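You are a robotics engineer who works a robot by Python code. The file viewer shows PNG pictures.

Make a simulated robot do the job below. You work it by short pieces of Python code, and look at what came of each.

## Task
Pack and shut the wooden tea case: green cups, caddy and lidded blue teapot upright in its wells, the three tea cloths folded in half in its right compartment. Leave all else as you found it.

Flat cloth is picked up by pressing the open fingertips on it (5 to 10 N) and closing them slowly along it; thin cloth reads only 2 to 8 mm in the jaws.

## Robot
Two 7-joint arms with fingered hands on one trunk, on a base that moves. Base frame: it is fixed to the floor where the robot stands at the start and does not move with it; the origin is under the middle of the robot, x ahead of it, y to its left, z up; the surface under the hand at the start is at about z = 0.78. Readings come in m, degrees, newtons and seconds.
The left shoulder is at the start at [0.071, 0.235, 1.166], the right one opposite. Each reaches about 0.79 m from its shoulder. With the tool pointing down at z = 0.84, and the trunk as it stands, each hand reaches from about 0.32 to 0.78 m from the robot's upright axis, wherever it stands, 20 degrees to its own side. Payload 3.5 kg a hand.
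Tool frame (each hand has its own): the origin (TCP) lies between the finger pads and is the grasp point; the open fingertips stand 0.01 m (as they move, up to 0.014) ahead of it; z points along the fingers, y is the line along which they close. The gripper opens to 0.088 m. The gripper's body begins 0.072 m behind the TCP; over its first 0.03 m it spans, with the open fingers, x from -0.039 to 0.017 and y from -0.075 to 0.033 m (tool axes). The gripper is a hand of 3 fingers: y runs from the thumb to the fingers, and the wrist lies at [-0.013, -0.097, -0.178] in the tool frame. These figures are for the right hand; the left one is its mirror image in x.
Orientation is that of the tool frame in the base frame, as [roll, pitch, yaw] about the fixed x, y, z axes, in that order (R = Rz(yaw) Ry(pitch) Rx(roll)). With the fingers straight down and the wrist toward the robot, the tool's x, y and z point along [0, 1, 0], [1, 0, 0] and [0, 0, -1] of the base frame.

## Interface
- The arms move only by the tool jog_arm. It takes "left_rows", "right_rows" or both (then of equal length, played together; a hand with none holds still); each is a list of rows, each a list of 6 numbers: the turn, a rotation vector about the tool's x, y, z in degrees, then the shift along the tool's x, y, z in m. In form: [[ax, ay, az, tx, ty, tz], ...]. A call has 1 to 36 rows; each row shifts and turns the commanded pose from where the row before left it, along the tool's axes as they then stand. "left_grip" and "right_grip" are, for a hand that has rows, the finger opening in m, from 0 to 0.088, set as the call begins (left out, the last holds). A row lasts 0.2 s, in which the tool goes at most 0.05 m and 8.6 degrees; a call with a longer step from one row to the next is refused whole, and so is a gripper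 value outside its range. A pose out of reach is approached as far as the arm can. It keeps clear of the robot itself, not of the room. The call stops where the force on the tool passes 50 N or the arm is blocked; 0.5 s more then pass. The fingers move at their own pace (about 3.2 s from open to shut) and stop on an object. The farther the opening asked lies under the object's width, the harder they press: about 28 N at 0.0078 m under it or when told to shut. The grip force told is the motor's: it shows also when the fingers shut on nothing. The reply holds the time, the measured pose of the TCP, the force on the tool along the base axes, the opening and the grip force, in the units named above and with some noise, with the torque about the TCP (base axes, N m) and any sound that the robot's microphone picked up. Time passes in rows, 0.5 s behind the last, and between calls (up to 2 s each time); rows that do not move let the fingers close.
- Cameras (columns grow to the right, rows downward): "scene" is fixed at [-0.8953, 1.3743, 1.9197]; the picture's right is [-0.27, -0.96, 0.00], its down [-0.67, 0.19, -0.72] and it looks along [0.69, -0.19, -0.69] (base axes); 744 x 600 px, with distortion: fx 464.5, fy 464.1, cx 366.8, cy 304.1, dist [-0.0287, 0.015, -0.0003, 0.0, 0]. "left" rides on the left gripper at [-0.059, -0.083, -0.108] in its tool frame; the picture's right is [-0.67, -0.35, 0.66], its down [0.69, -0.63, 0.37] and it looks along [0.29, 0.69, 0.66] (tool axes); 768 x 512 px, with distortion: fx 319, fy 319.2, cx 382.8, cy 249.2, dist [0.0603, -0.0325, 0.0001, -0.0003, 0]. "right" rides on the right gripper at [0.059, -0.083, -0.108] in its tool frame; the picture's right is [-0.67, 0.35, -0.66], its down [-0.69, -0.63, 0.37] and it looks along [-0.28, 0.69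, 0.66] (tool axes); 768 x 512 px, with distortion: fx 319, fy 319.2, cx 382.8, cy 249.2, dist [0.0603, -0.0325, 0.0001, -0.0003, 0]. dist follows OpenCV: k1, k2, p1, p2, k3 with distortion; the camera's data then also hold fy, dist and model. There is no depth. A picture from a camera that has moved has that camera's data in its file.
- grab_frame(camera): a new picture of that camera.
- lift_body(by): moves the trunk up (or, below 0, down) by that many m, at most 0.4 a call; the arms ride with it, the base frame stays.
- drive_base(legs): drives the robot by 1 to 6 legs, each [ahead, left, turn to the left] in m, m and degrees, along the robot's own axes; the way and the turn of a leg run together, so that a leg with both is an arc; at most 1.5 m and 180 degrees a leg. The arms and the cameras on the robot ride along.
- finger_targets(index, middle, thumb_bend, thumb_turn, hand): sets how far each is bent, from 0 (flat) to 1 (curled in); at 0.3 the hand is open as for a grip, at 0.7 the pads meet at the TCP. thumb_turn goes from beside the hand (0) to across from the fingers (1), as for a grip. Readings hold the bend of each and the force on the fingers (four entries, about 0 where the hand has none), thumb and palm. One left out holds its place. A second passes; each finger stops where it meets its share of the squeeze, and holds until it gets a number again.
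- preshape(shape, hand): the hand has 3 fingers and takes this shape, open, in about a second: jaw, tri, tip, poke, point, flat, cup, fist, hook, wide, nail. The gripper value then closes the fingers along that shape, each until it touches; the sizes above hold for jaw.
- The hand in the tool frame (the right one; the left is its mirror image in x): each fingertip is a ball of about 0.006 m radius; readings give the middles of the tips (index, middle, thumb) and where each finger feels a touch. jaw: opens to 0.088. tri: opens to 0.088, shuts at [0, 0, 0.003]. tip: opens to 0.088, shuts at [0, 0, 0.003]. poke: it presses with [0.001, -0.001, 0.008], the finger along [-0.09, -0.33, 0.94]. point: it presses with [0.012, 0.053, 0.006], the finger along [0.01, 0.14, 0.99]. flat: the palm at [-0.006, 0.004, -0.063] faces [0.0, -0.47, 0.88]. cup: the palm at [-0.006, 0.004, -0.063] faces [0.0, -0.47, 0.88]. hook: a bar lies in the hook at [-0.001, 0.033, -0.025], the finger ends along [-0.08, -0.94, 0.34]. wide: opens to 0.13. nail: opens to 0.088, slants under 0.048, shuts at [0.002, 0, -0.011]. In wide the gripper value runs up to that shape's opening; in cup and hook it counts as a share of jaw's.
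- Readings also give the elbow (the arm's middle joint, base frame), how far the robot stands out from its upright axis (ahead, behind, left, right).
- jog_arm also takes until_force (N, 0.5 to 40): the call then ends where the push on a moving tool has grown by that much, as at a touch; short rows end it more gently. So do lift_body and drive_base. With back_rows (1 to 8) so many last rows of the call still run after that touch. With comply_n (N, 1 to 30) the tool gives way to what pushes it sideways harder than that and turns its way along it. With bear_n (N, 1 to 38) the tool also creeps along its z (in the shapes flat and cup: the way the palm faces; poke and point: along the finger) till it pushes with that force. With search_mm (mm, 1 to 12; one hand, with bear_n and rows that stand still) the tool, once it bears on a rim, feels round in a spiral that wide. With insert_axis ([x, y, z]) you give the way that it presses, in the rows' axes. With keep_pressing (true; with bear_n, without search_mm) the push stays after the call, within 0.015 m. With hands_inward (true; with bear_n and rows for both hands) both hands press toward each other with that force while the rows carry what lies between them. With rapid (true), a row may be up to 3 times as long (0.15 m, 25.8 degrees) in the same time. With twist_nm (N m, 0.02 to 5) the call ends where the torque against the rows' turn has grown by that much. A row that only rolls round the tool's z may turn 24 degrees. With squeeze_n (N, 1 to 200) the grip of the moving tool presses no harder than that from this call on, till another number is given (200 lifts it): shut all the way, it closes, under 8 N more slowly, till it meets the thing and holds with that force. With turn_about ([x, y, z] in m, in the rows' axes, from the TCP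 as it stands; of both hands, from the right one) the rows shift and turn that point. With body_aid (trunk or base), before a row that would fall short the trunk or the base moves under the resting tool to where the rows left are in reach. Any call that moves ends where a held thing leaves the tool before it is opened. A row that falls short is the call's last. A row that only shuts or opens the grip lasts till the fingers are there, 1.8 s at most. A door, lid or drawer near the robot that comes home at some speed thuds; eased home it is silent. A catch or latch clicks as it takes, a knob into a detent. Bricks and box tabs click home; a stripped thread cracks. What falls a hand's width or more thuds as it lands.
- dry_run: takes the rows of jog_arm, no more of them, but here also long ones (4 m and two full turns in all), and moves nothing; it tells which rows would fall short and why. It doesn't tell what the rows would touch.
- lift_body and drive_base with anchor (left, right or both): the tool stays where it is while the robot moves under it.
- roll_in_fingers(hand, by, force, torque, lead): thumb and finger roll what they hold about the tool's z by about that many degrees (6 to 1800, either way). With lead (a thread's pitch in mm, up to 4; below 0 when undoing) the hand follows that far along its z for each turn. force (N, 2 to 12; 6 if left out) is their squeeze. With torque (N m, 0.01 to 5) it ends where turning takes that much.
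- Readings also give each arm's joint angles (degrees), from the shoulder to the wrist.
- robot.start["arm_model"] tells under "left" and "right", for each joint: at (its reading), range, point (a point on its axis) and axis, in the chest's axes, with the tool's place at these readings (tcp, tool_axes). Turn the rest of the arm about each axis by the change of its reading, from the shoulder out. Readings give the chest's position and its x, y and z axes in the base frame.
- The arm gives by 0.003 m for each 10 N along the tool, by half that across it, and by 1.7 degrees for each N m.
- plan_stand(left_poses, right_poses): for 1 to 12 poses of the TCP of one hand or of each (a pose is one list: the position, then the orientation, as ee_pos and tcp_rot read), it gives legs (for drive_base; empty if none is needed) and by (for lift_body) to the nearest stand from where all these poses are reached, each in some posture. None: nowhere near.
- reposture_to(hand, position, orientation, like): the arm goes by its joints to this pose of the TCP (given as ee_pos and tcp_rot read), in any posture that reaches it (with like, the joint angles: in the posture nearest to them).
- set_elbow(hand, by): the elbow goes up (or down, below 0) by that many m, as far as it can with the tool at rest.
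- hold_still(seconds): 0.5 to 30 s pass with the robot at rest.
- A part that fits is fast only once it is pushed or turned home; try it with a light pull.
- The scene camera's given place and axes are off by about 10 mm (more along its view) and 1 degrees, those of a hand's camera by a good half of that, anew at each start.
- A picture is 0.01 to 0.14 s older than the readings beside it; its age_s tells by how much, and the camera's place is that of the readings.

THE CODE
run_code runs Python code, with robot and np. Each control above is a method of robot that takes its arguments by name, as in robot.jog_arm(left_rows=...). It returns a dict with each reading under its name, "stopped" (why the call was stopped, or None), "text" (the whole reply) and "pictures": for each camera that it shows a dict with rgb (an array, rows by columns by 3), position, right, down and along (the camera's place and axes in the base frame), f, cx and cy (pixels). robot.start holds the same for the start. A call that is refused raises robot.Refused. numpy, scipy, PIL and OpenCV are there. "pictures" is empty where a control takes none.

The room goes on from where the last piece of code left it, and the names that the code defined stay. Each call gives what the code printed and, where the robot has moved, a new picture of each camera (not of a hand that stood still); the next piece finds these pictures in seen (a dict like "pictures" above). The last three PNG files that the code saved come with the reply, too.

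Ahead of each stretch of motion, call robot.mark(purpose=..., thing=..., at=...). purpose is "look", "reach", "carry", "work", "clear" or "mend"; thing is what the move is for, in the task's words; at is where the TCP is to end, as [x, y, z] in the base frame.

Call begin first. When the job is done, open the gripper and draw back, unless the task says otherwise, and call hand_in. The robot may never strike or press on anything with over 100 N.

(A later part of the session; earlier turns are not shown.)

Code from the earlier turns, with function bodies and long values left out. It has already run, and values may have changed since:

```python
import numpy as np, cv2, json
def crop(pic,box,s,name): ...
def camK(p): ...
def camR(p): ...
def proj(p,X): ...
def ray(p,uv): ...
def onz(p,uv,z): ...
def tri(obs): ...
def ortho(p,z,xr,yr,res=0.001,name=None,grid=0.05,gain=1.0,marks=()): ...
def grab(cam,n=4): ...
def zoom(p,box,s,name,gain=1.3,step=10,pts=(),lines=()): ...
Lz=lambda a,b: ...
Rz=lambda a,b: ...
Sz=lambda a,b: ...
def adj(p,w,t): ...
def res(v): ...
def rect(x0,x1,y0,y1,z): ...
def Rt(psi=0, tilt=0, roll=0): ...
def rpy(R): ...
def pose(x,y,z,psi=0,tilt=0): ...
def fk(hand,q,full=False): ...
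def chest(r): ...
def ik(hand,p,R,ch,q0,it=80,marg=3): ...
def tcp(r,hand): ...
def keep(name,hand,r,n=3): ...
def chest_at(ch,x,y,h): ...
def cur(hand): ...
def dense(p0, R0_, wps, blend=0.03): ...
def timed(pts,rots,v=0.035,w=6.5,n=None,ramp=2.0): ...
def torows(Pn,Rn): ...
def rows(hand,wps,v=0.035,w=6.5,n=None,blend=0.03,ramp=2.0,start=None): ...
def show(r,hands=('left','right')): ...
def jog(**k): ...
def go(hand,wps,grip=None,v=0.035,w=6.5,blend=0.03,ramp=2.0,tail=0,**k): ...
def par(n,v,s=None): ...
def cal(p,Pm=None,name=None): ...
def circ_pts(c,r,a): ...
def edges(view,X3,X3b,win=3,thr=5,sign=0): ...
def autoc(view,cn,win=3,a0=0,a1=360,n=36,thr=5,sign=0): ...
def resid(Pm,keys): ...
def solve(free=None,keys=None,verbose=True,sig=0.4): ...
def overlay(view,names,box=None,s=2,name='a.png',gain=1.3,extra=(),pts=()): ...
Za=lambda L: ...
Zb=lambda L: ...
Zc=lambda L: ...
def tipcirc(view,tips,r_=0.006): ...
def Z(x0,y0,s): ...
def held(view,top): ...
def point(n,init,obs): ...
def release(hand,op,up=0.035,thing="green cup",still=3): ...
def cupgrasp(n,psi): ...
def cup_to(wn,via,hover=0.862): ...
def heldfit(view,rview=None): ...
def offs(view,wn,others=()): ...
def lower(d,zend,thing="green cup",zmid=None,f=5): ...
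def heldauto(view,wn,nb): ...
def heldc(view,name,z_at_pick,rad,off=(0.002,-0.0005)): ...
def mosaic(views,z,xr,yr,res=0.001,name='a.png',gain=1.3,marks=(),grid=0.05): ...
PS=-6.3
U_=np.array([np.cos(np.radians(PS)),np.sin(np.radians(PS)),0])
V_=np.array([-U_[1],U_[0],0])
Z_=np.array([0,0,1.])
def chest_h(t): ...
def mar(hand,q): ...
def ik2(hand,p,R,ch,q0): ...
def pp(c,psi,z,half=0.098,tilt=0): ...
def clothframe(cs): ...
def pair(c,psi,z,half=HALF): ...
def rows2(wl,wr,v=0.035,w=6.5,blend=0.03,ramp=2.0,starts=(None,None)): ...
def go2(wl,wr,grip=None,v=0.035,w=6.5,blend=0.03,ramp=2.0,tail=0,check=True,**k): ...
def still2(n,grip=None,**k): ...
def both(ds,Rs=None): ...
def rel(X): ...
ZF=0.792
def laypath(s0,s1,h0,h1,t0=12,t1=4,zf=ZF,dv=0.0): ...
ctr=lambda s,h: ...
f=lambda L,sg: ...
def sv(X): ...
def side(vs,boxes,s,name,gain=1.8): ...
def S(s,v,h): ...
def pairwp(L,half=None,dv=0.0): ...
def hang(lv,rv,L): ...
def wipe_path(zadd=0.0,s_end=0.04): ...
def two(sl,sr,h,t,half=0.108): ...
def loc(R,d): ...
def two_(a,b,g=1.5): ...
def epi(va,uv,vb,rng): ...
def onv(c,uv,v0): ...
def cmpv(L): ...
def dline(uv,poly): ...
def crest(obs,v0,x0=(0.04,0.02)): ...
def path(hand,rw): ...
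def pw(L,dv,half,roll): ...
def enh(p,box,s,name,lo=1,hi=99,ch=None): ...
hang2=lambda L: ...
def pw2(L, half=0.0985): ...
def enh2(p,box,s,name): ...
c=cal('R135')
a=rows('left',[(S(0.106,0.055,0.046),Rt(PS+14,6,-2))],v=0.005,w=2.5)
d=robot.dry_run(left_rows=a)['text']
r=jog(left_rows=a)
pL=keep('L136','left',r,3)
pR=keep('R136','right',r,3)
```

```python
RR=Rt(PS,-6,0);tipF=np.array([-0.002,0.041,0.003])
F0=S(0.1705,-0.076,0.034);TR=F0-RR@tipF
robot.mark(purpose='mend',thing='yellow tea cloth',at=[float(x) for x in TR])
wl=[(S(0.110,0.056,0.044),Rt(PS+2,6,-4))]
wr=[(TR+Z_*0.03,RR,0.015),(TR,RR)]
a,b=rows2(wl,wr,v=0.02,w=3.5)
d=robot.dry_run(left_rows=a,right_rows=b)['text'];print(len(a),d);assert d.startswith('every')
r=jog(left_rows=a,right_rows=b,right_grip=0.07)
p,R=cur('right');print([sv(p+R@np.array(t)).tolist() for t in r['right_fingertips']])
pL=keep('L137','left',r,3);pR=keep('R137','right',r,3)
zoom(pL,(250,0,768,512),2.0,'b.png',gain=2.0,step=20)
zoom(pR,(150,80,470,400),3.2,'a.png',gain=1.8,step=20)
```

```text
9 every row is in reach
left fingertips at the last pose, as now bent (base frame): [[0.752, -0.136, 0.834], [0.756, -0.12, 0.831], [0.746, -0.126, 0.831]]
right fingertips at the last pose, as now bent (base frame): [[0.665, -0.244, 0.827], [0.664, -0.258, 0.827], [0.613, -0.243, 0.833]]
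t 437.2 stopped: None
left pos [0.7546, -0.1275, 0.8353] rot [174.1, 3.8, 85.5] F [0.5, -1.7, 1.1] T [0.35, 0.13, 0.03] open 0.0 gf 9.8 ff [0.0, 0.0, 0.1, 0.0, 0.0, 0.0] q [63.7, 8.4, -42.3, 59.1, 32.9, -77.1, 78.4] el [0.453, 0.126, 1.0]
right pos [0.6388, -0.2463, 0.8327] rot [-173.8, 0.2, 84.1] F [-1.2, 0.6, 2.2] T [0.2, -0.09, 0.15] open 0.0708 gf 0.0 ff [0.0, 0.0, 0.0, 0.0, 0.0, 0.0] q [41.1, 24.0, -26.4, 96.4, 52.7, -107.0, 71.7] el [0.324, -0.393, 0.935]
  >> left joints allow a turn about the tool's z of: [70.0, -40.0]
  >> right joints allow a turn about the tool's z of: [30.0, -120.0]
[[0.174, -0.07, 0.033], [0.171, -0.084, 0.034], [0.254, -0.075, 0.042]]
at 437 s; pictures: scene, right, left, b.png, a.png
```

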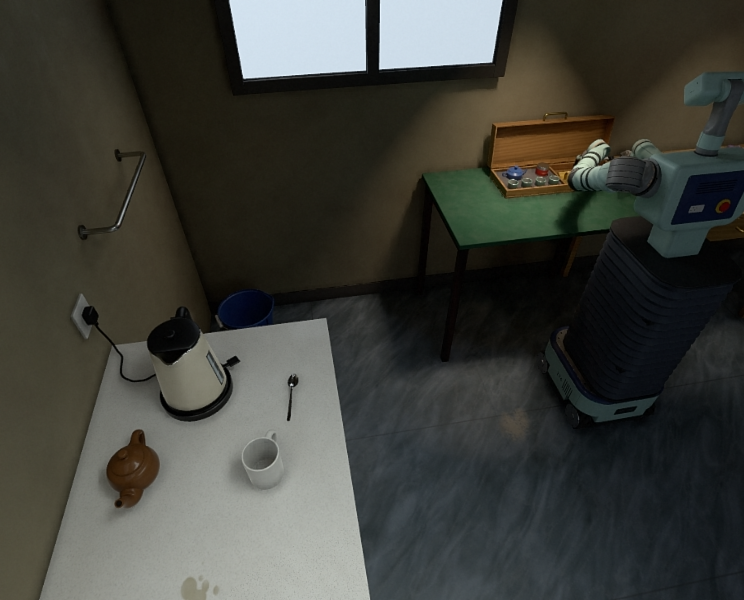

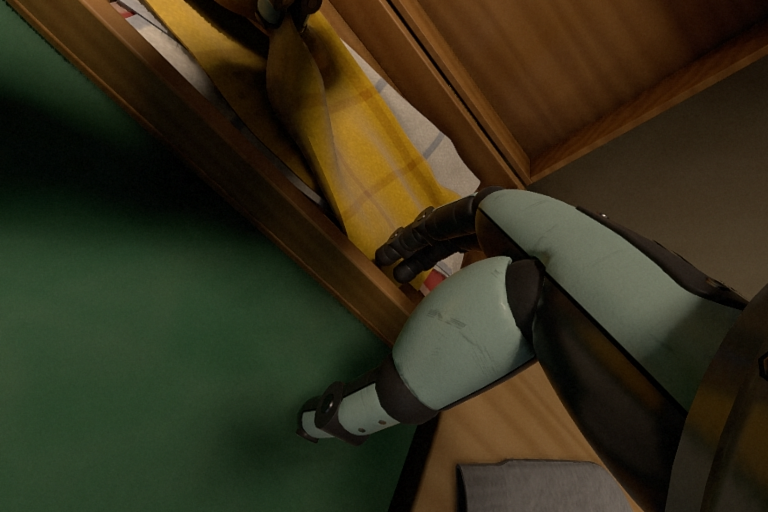

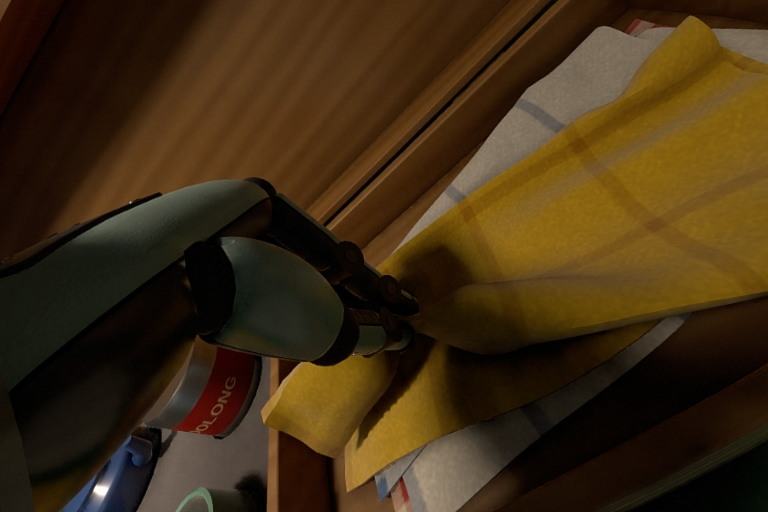

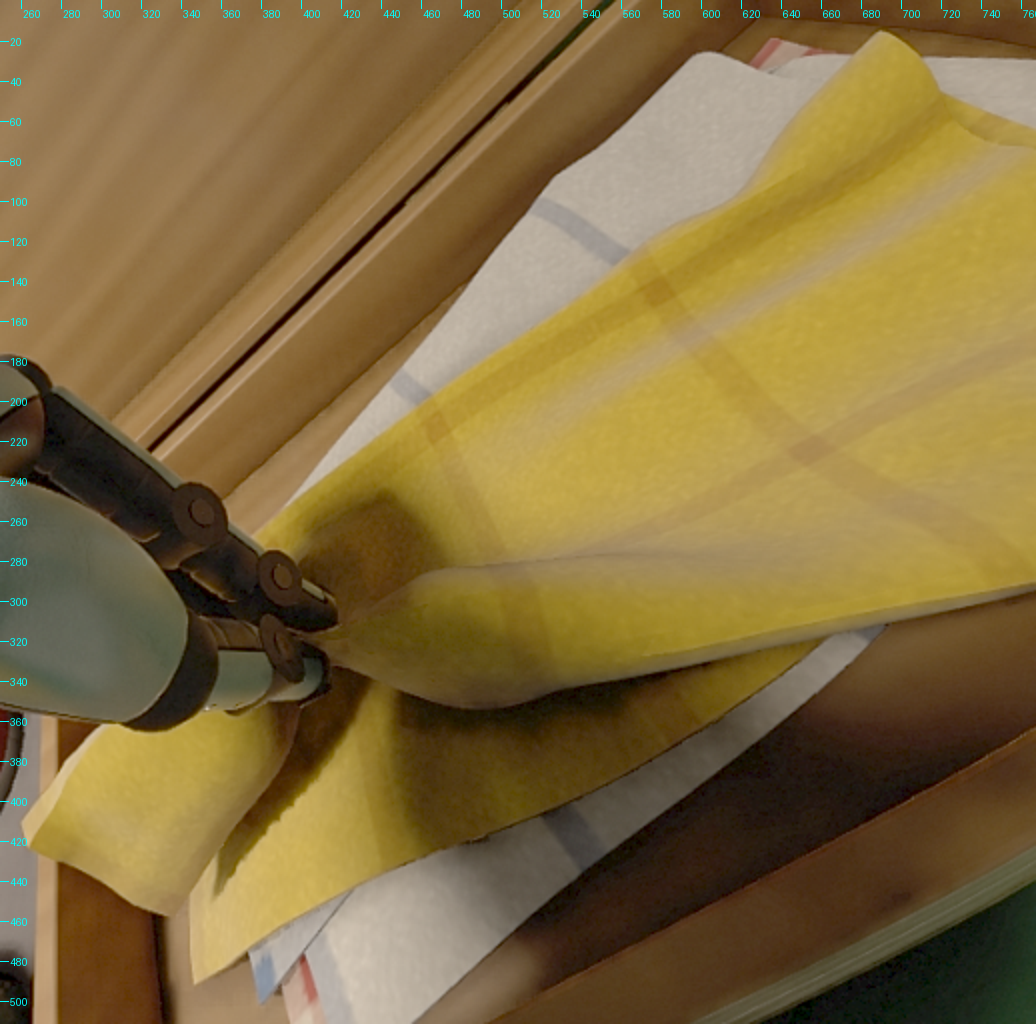

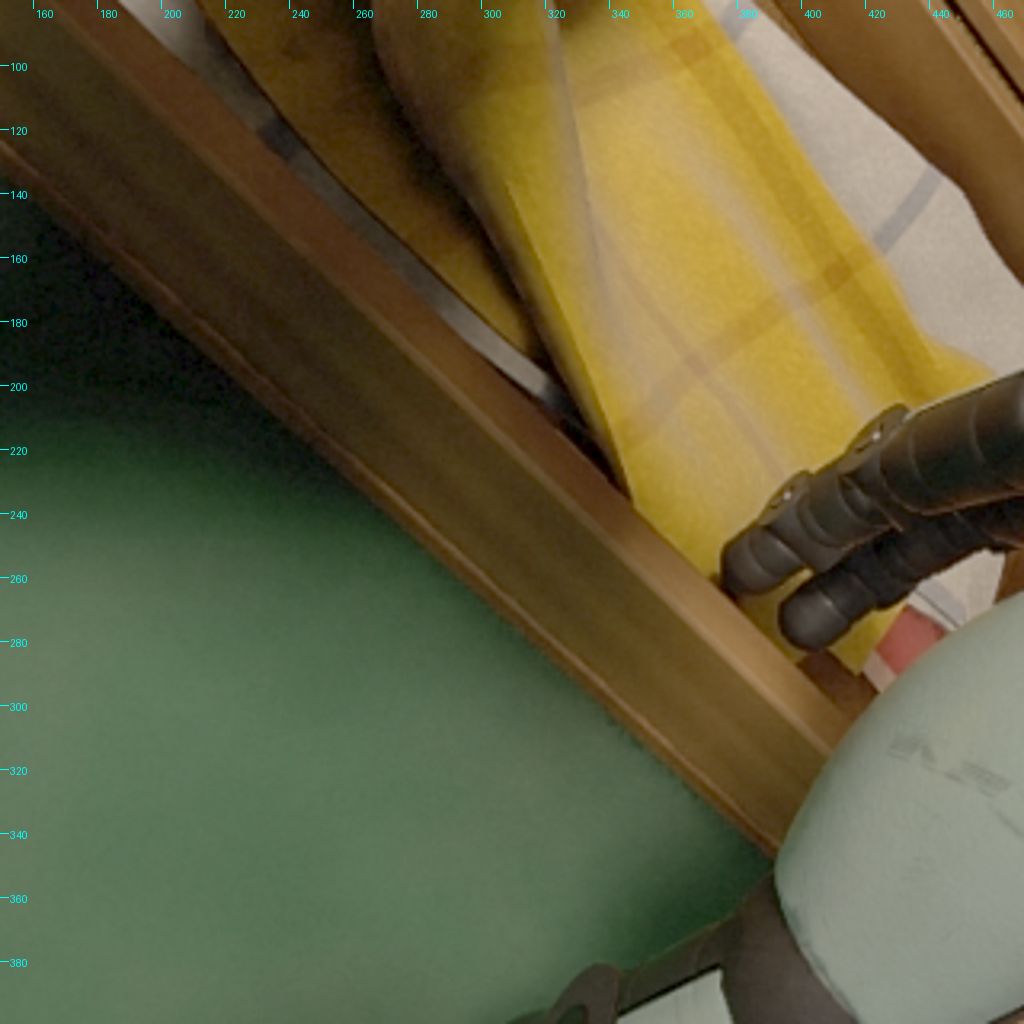

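```python
p,R=cur('right');mid=(np.array(r['right_fingertips'][0])+np.array(r['right_fingertips'][1]))/2
W=[S(0.1685,-0.072,0.026),S(0.1675,-0.072,0.0135),S(0.152,-0.077,0.0150),S(0.130,-0.084,0.0185)]
wr=[(w-R@mid,R,0.003) for w in W]
b=rows('right',wr,v=0.006)
d=robot.dry_run(right_rows=b)['text'];print(len(b),d);assert d.startswith('every')
robot.mark(purpose='mend',thing='yellow tea cloth',at=[float(x) for x in wr[-1][0]])
r=jog(right_rows=b)
p,R=cur('right');print([sv(p+R@np.array(t)).tolist() for t in r['right_fingertips']])
pL=keep('L138','left',r,3);pR=keep('R138','right',r,3)
zoom(pL,(250,0,768,512),2.0,'b.png',gain=2.0,step=20)
zoom(pR,(130,40,470,380),3.0,'a.png',gain=1.8,step=20)
mosaic(['R138','L138'],ZF+0.010,(0.64,0.88),(-0.36,0.0),res=0.0003,name='c.png',gain=1.8)
```

```text
13 every row is in reach
right fingertips at the last pose, as now bent (base frame): [[0.721, -0.257, 0.811], [0.72, -0.271, 0.811], [0.639, -0.254, 0.82]]
t 440.0 stopped: None
right pos [0.6803, -0.2578, 0.8185] rot [-173.8, 0.1, 84.1] F [-1.5, 1.4, -1.4] T [0.07, -0.12, -0.11] open 0.0708 gf 0.0 ff [0.0, 0.0, 0.0, 0.1, 0.1, 0.0] q [46.1, 23.5, -27.1, 83.6, 50.1, -96.7, 64.4] el [0.347, -0.387, 0.952]
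  >> right joints allow a turn about the tool's z of: [30.0, -90.0]
[[0.131, -0.076, 0.019], [0.128, -0.091, 0.02], [0.212, -0.082, 0.028]]
at 440 s; pictures: scene, right, b.png, a.png, c.png
```

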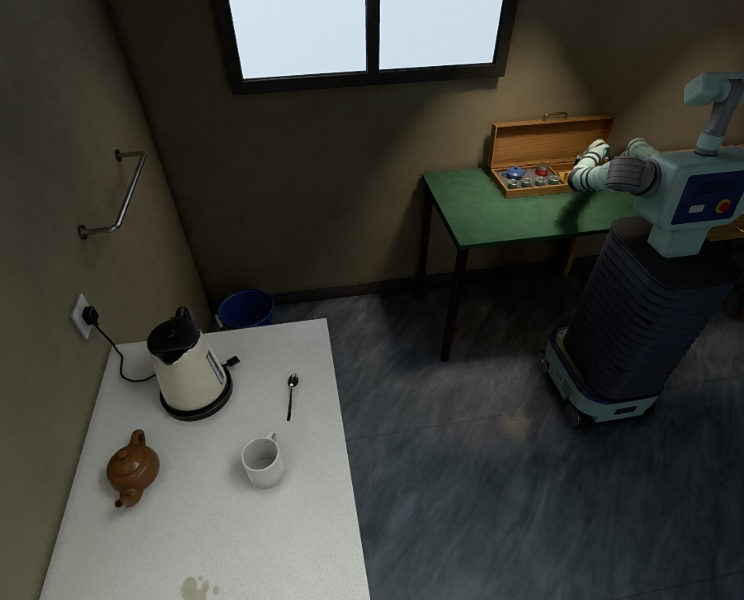

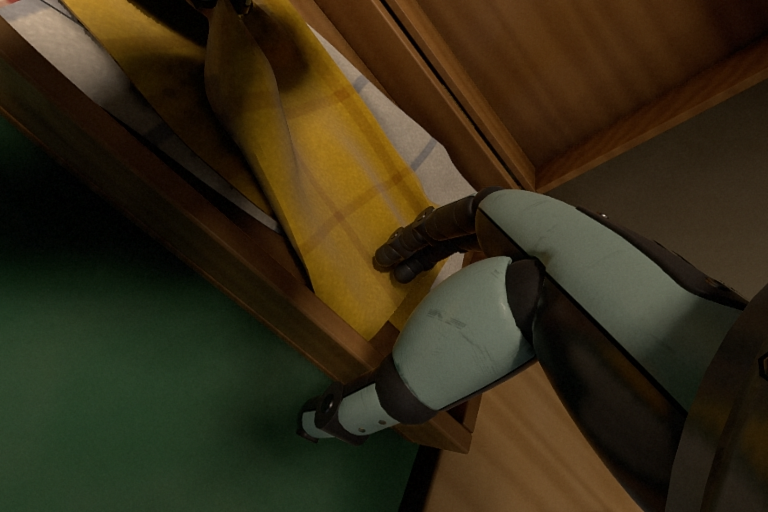

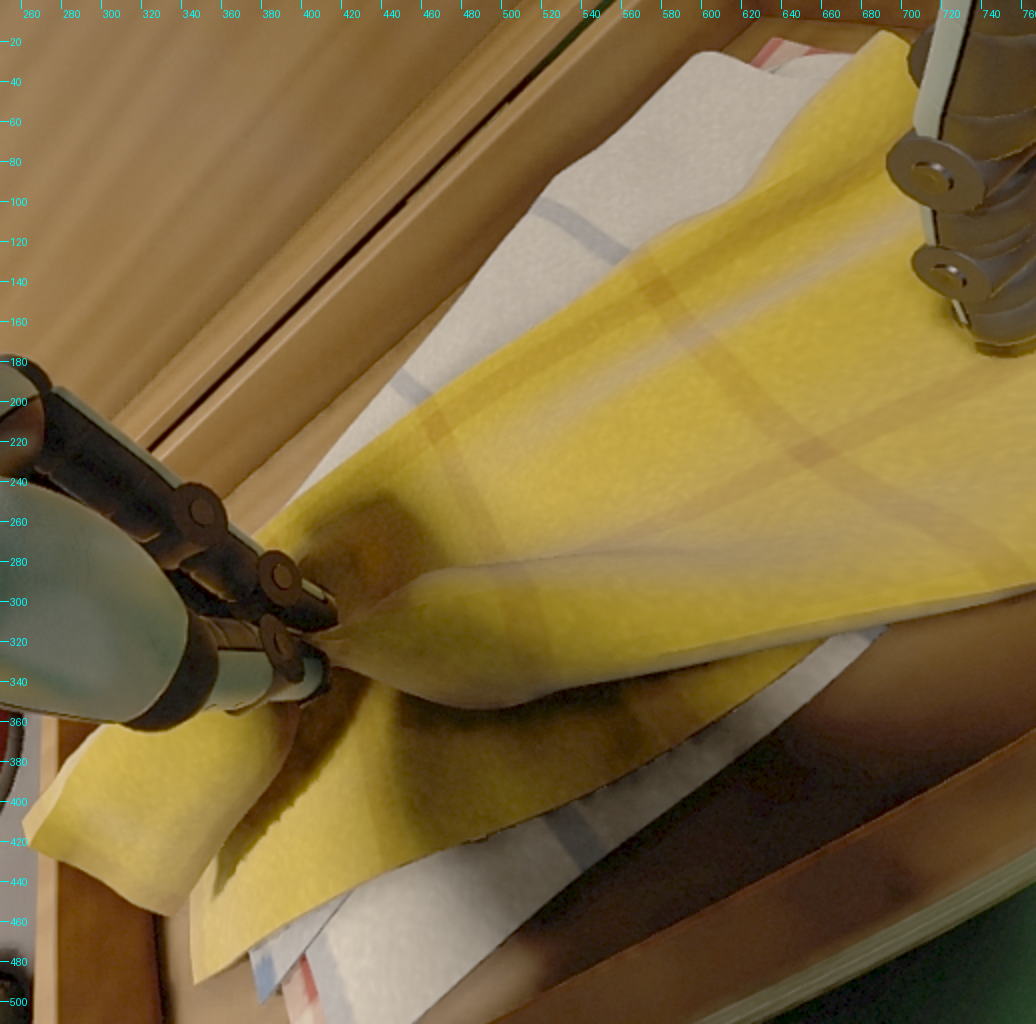

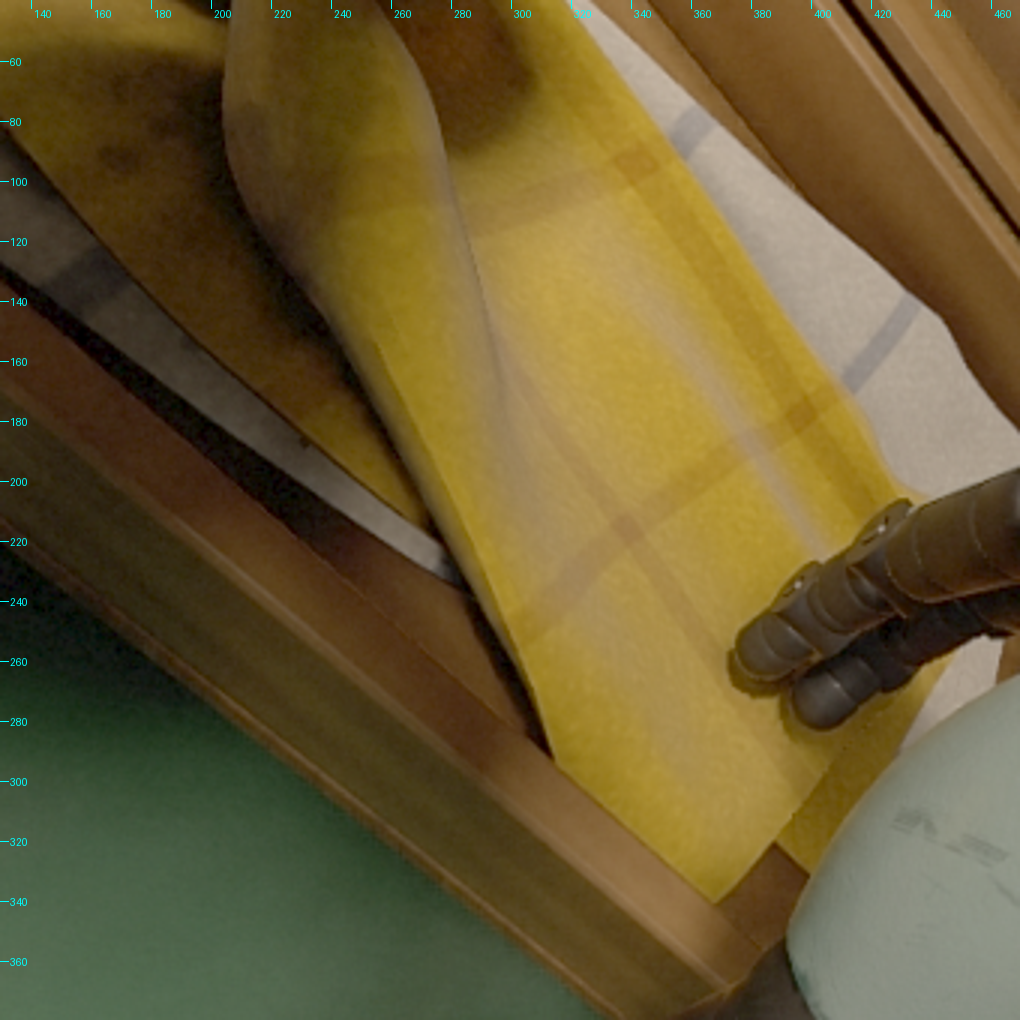

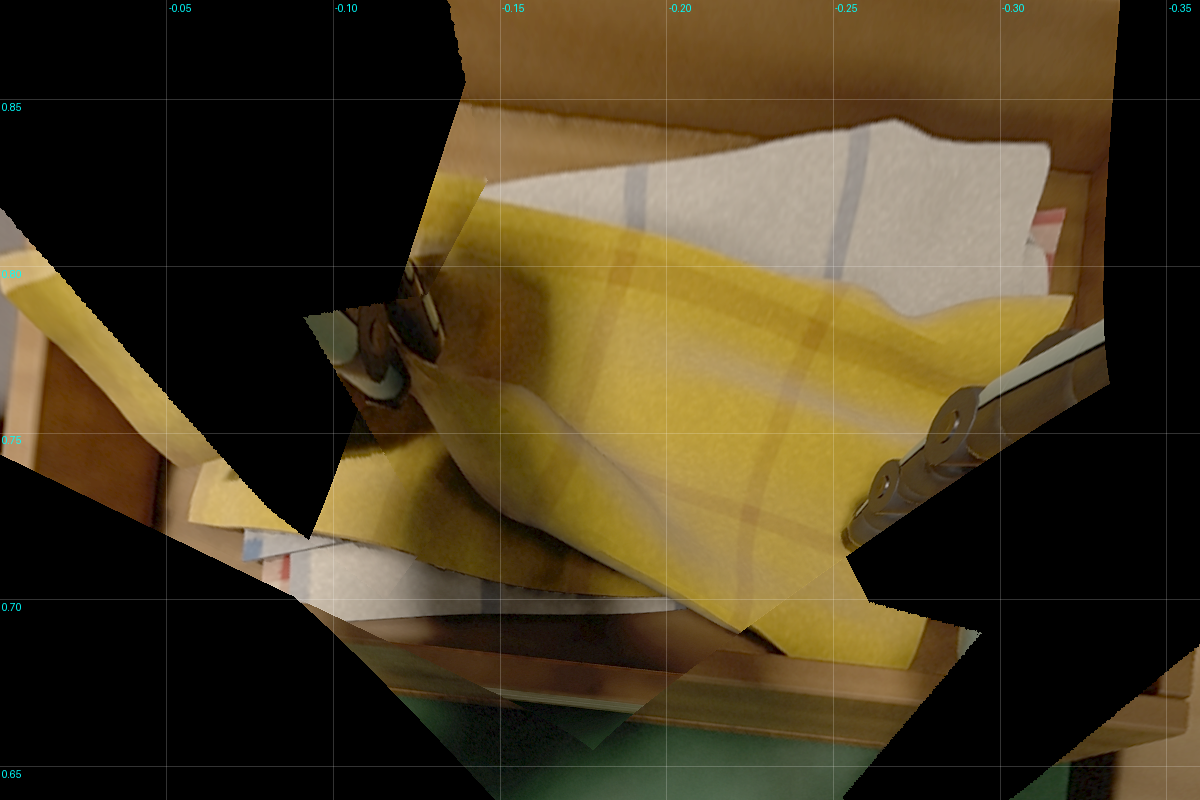

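```python
robot.mark(purpose='mend',thing='yellow tea cloth',at=[float(x) for x in S(0.092,0.05,0.046)])
pr,Rr=cur('right')
wl=[(S(0.093,0.050,0.047),Rt(PS,8,-6))]
wr=[(pr+Z_*0.025-U_*0.03-V_*0.004,Rr)]
a,b=rows2(wl,wr,v=0.012,w=2.5)
d=robot.dry_run(left_rows=a,right_rows=b)['text'];print(len(a),d);assert d.startswith('every')
r=jog(left_rows=a,right_rows=b)
pL=keep('L139','left',r,2)
zoom(pL,(250,0,768,512),1.6,'a.png',gain=2.0,step=20)
r=jog(left_rows=[[0]*6]*7,left_grip=0.045)
print(r['left_fingertips'])
pL=keep('L140','left',r,3);pR=keep('R140','right',r,3)
zoom(pL,(250,0,768,512),2.0,'b.png',gain=2.0,step=20)
zoom(pR,(130,0,470,340),3.0,'c.png',gain=1.8,step=20)
```

```text
6 every row is in reach
left fingertips at the last pose, as now bent (base frame): [[0.768, -0.144, 0.838], [0.773, -0.129, 0.835], [0.763, -0.134, 0.834]]
right fingertips at the last pose, as now bent (base frame): [[0.691, -0.258, 0.836], [0.69, -0.272, 0.836], [0.609, -0.254, 0.845]]
t 441.5 stopped: None
left pos [0.7705, -0.1349, 0.8394] rot [172.0, 5.8, 82.6] F [0.7, -0.5, 1.5] T [0.08, 0.3, 0.01] open 0.0 gf 10.0 ff [0.0, 0.0, 0.0, 0.1, 0.1, 0.0] q [66.0, 9.2, -44.4, 55.2, 33.5, -68.6, 74.9] el [0.46, 0.125, 1.011]
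right pos [0.6502, -0.2583, 0.8431] rot [-173.9, 0.2, 84.1] F [1.3, 0.8, -1.8] T [0.28, 0.11, -0.09] open 0.0708 gf 0.1 ff [0.1, 0.1, 0.0, 0.1, 0.0, 0.0] q [42.7, 24.8, -24.9, 94.5, 54.2, -106.8, 69.8] el [0.331, -0.397, 0.943]
  >> left joints allow a turn about the tool's z of: [60.0, -40.0]
  >> right joints allow a turn about the tool's z of: [60.0, -120.0]
t 443.9 stopped: None
left pos [0.7704, -0.135, 0.8395] rot [172.0, 5.9, 82.6] F [0.6, -0.6, 1.6] T [0.09, 0.29, 0.01] open 0.0449 gf 0.0 ff [0.1, 0.0, 0.0, 0.0, 0.0, 0.0] q [66.0, 9.2, -44.4, 55.2, 33.5, -68.6, 75.0] el [0.46, 0.125, 1.011]
  >> left_mean force: [0.7, -0.62, 1.64]
  >> right_mean force: [0.64, 0.78, -1.71]
  >> left joints allow a turn about the tool's z of: [60.0, -40.0]
[[-0.0051, 0.0289, 0.0038], [0.0088, 0.0276, 0.0029], [0.0004, -0.0302, 0.0021]]
at 444 s; pictures: scene, right, left, a.png, b.png, c.png
```

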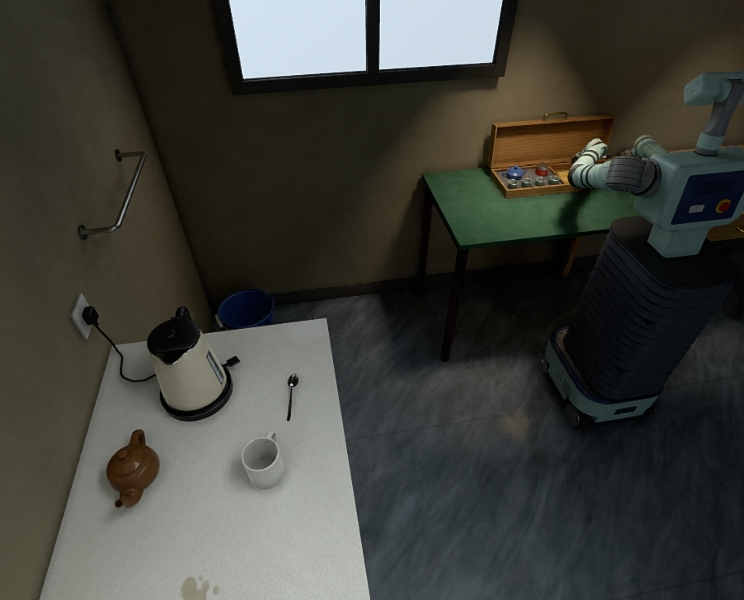

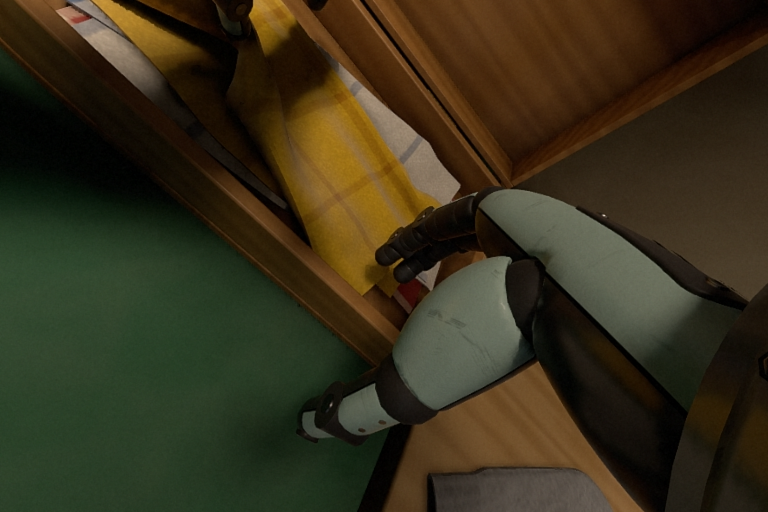

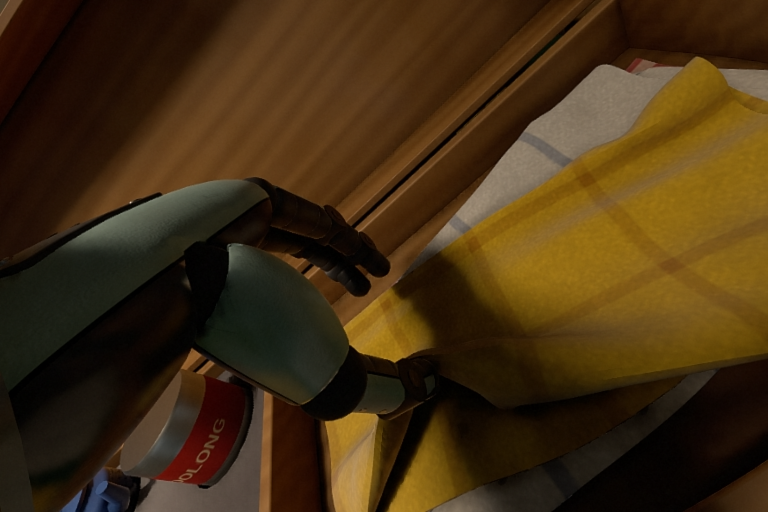

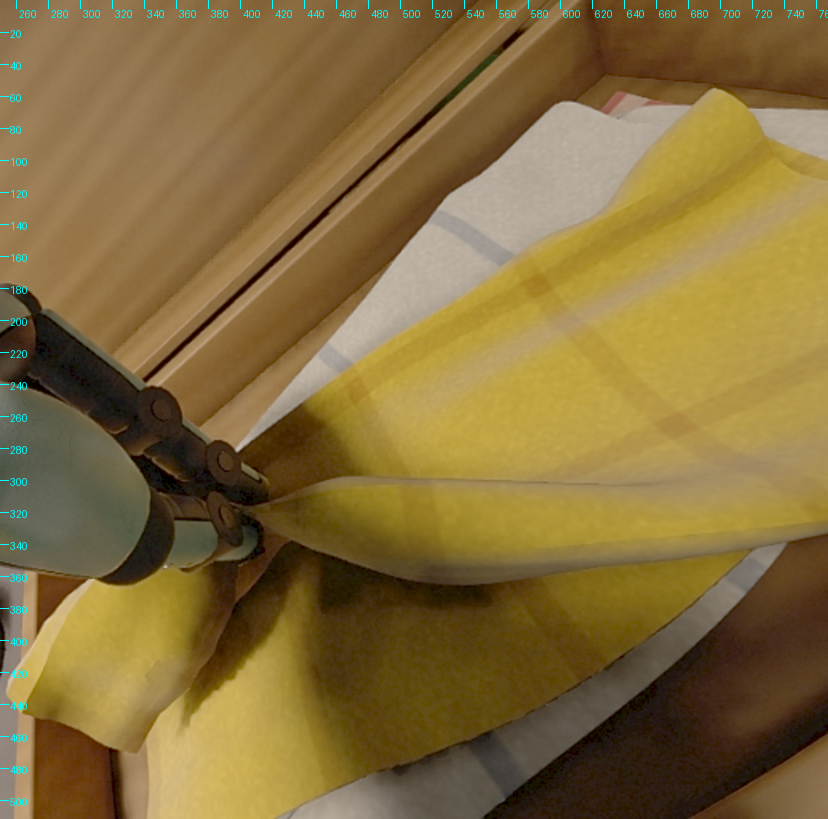

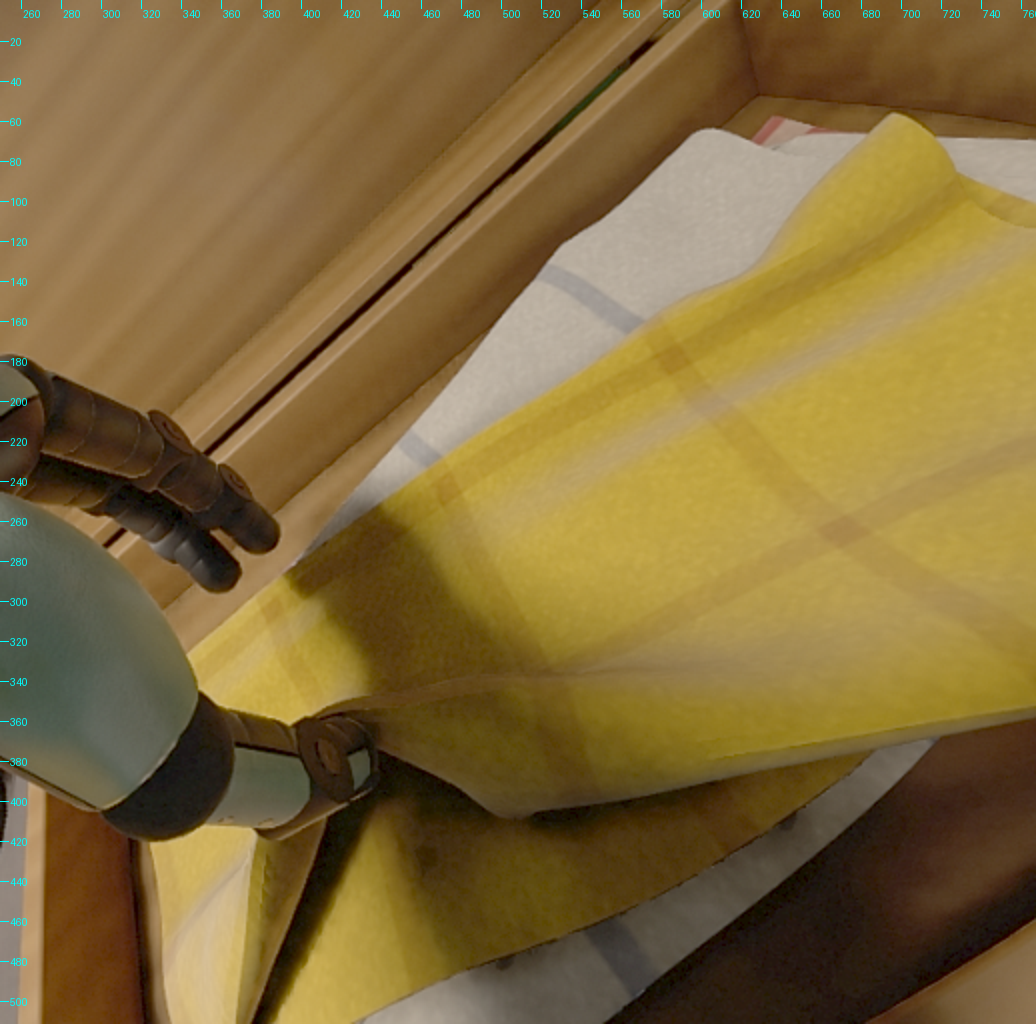

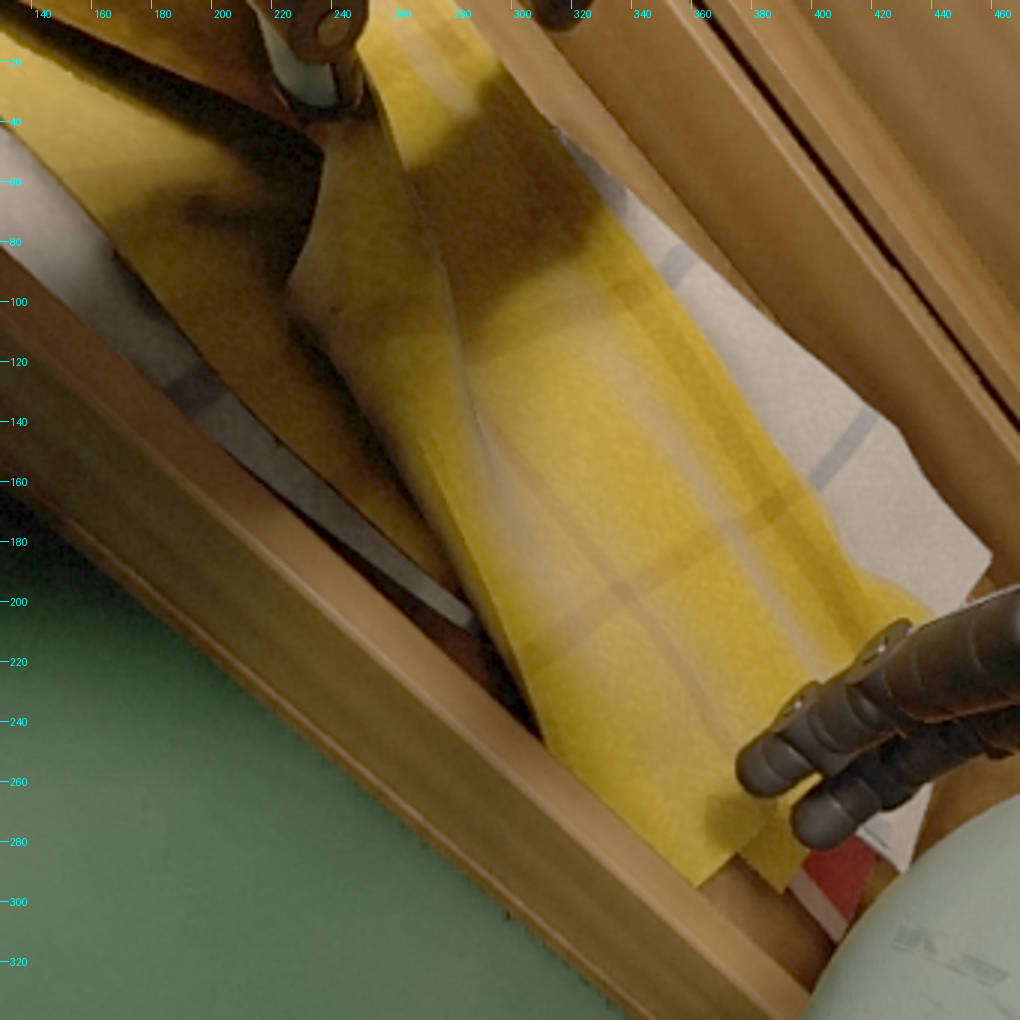

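```python
robot.mark(purpose='clear',thing='yellow tea cloth',at=[float(x) for x in S(0.13,0.085,0.11)])
r=go('left',[(S(0.098,0.052,0.075),Rt(PS,6,-6),0.02),(S(0.135,0.085,0.11),Rt(PS,2,-4))],v=0.016)
pL=keep('L141','left',r,4);pR=keep('R141','right',r,4)
zoom(pL,(330,60,768,480),2.4,'b.png',gain=2.0,step=20)
zoom(pR,(100,0,470,340),2.8,'a.png',gain=1.8,step=20)
mosaic(['R141','L141'],ZF+0.010,(0.64,0.88),(-0.36,0.0),res=0.0003,name='c.png',gain=1.8)
```

```text
t 446.4 stopped: None
left pos [0.7329, -0.0965, 0.902] rot [177.7, 4.1, 83.5] F [-0.4, -0.1, 2.0] T [0.27, 0.16, 0.14] open 0.0449 gf 0.0 ff [0.0, 0.0, 0.1, 0.0, 0.0, 0.0] q [62.3, 14.9, -36.1, 76.5, 47.2, -96.0, 78.9] el [0.461, 0.162, 1.004]
  >> left joints allow a turn about the tool's z of: [90.0, -70.0]
at 446 s; pictures: scene, left, b.png, a.png, c.png
```

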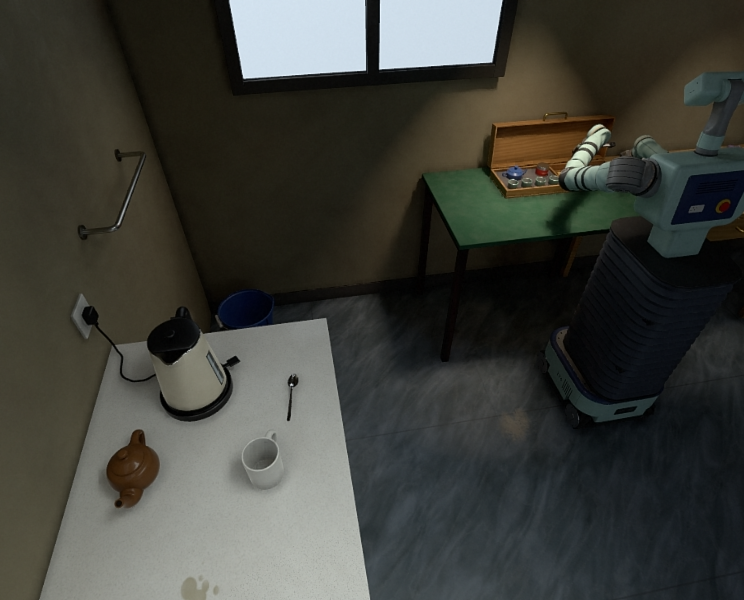

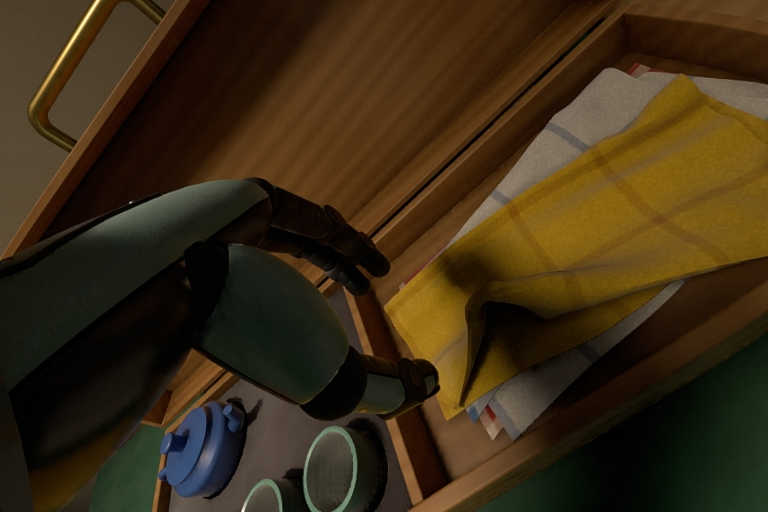

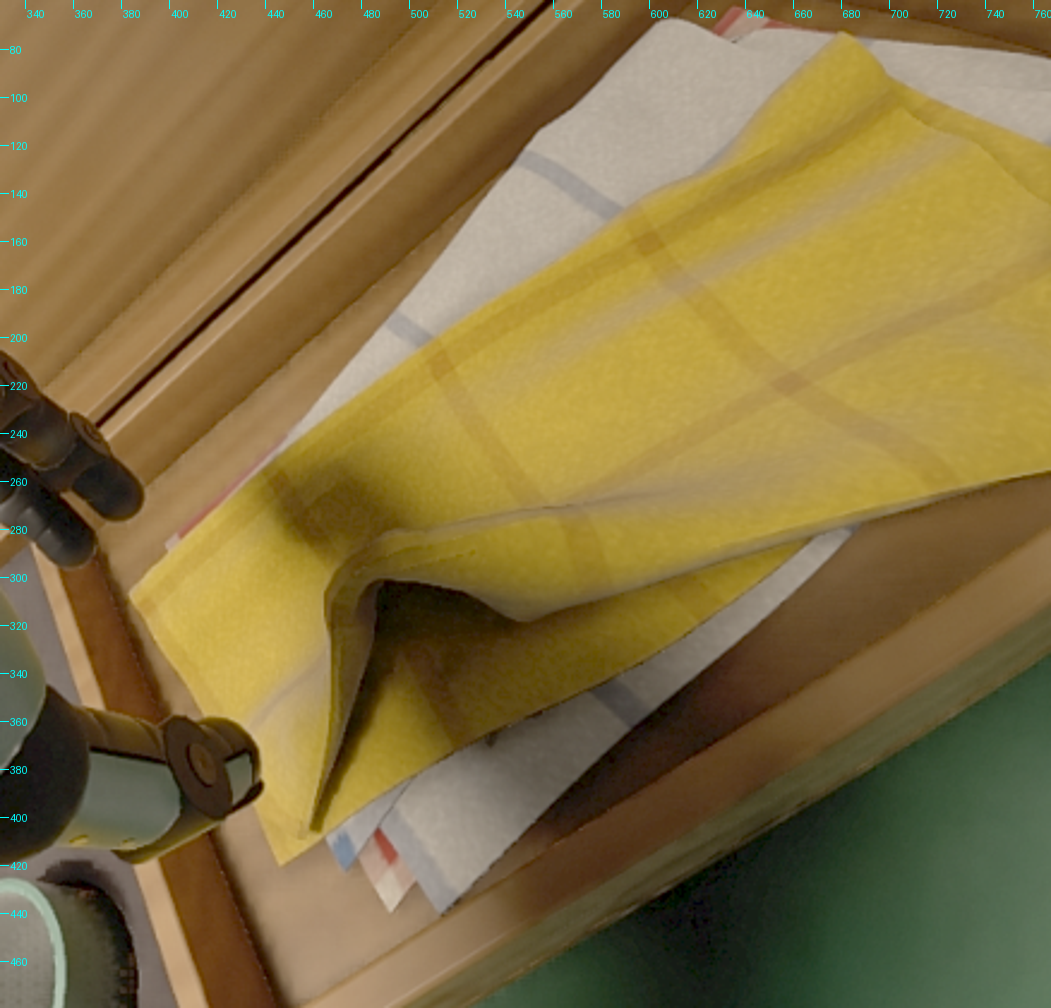

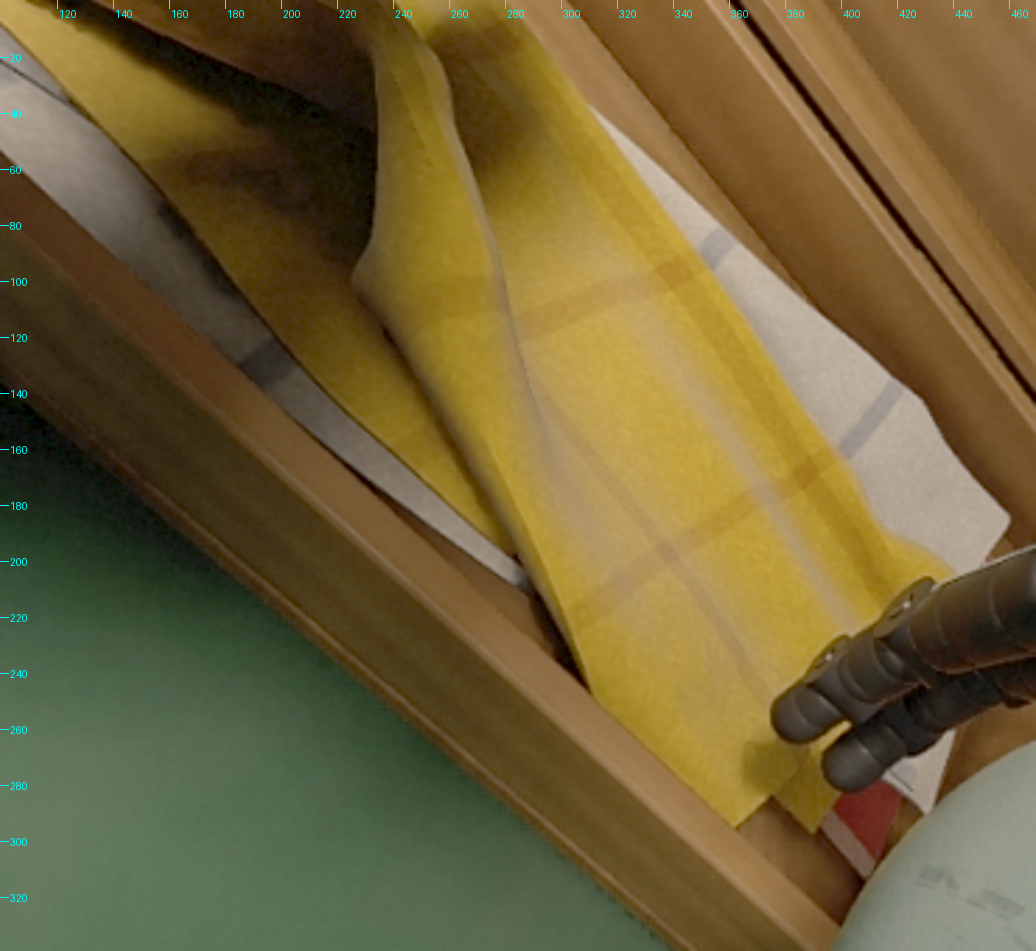

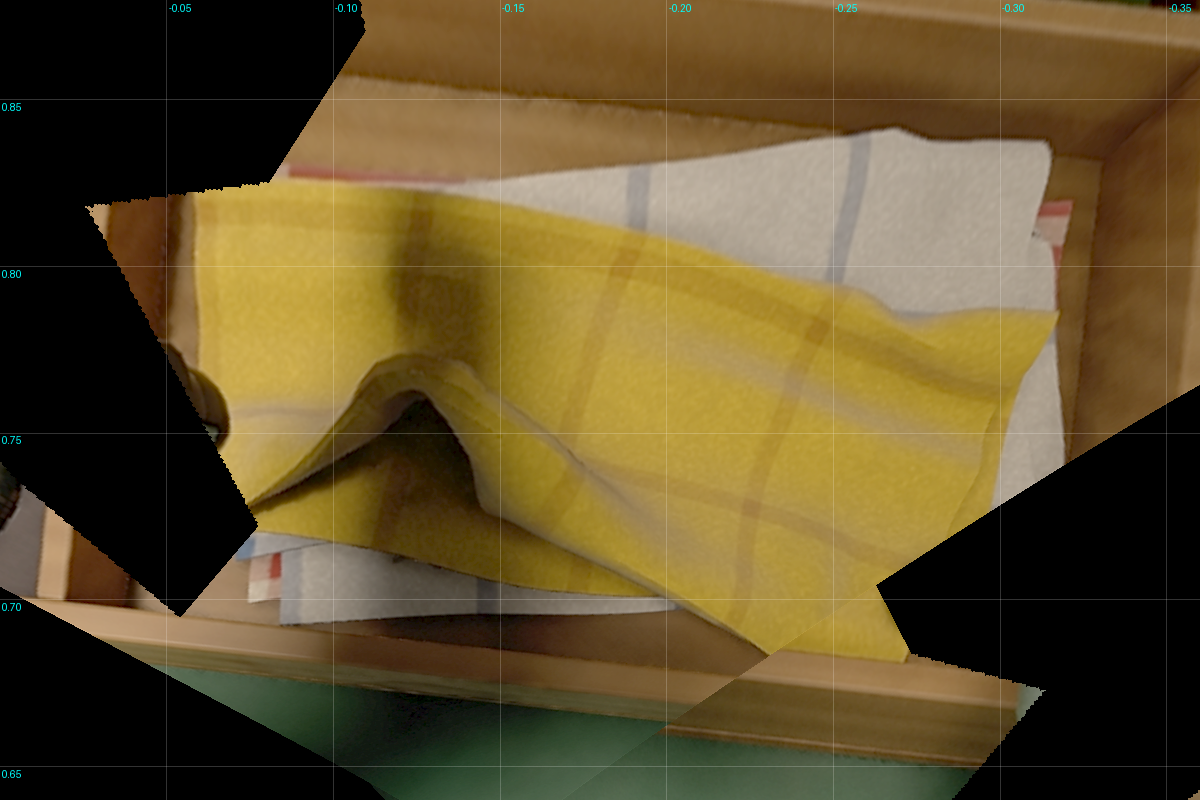

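```python
T=S(0.084,-0.100,0.052)
robot.mark(purpose='mend',thing='yellow tea cloth',at=[float(x) for x in T])
pr,Rr=cur('right')
b=rows('right',[(S(0.17,-0.092,0.066),Rt(PS,-2,0),0.02),(T,Rt(PS,5,0))],v=0.02,w=3)
d=robot.dry_run(right_rows=b)['text'];print(len(b),d);assert d.startswith('every')
r=jog(right_rows=b,right_grip=0.05)
pL=keep('L142','left',r,4);pR=keep('R142','right',r,4)
zoom(pL,(590,30,768,200),6,'b.png',gain=1.8,step=20)
zoom(pR,(200,200,440,460),4,'a.png',gain=1.8,step=20)
```

```text
8 every row is in reach
right fingertips at the last pose, as now bent (base frame): [[0.804, -0.285, 0.845], [0.804, -0.299, 0.845], [0.722, -0.281, 0.838]]
t 448.4 stopped: None
right pos [0.7636, -0.2854, 0.844] rot [175.3, 0.2, 83.7] F [-2.3, 1.1, 0.3] T [0.08, -0.08, 0.07] open 0.0492 gf 0.0 ff [0.0, 0.1, 0.1, 0.0, 0.1, 0.1] q [54.5, 23.8, -27.4, 68.0, 40.6, -76.0, 54.1] el [0.379, -0.381, 0.985]
  >> right joints allow a turn about the tool's z of: [70.0, -70.0]
at 448 s; pictures: scene, right, b.png, a.png
```

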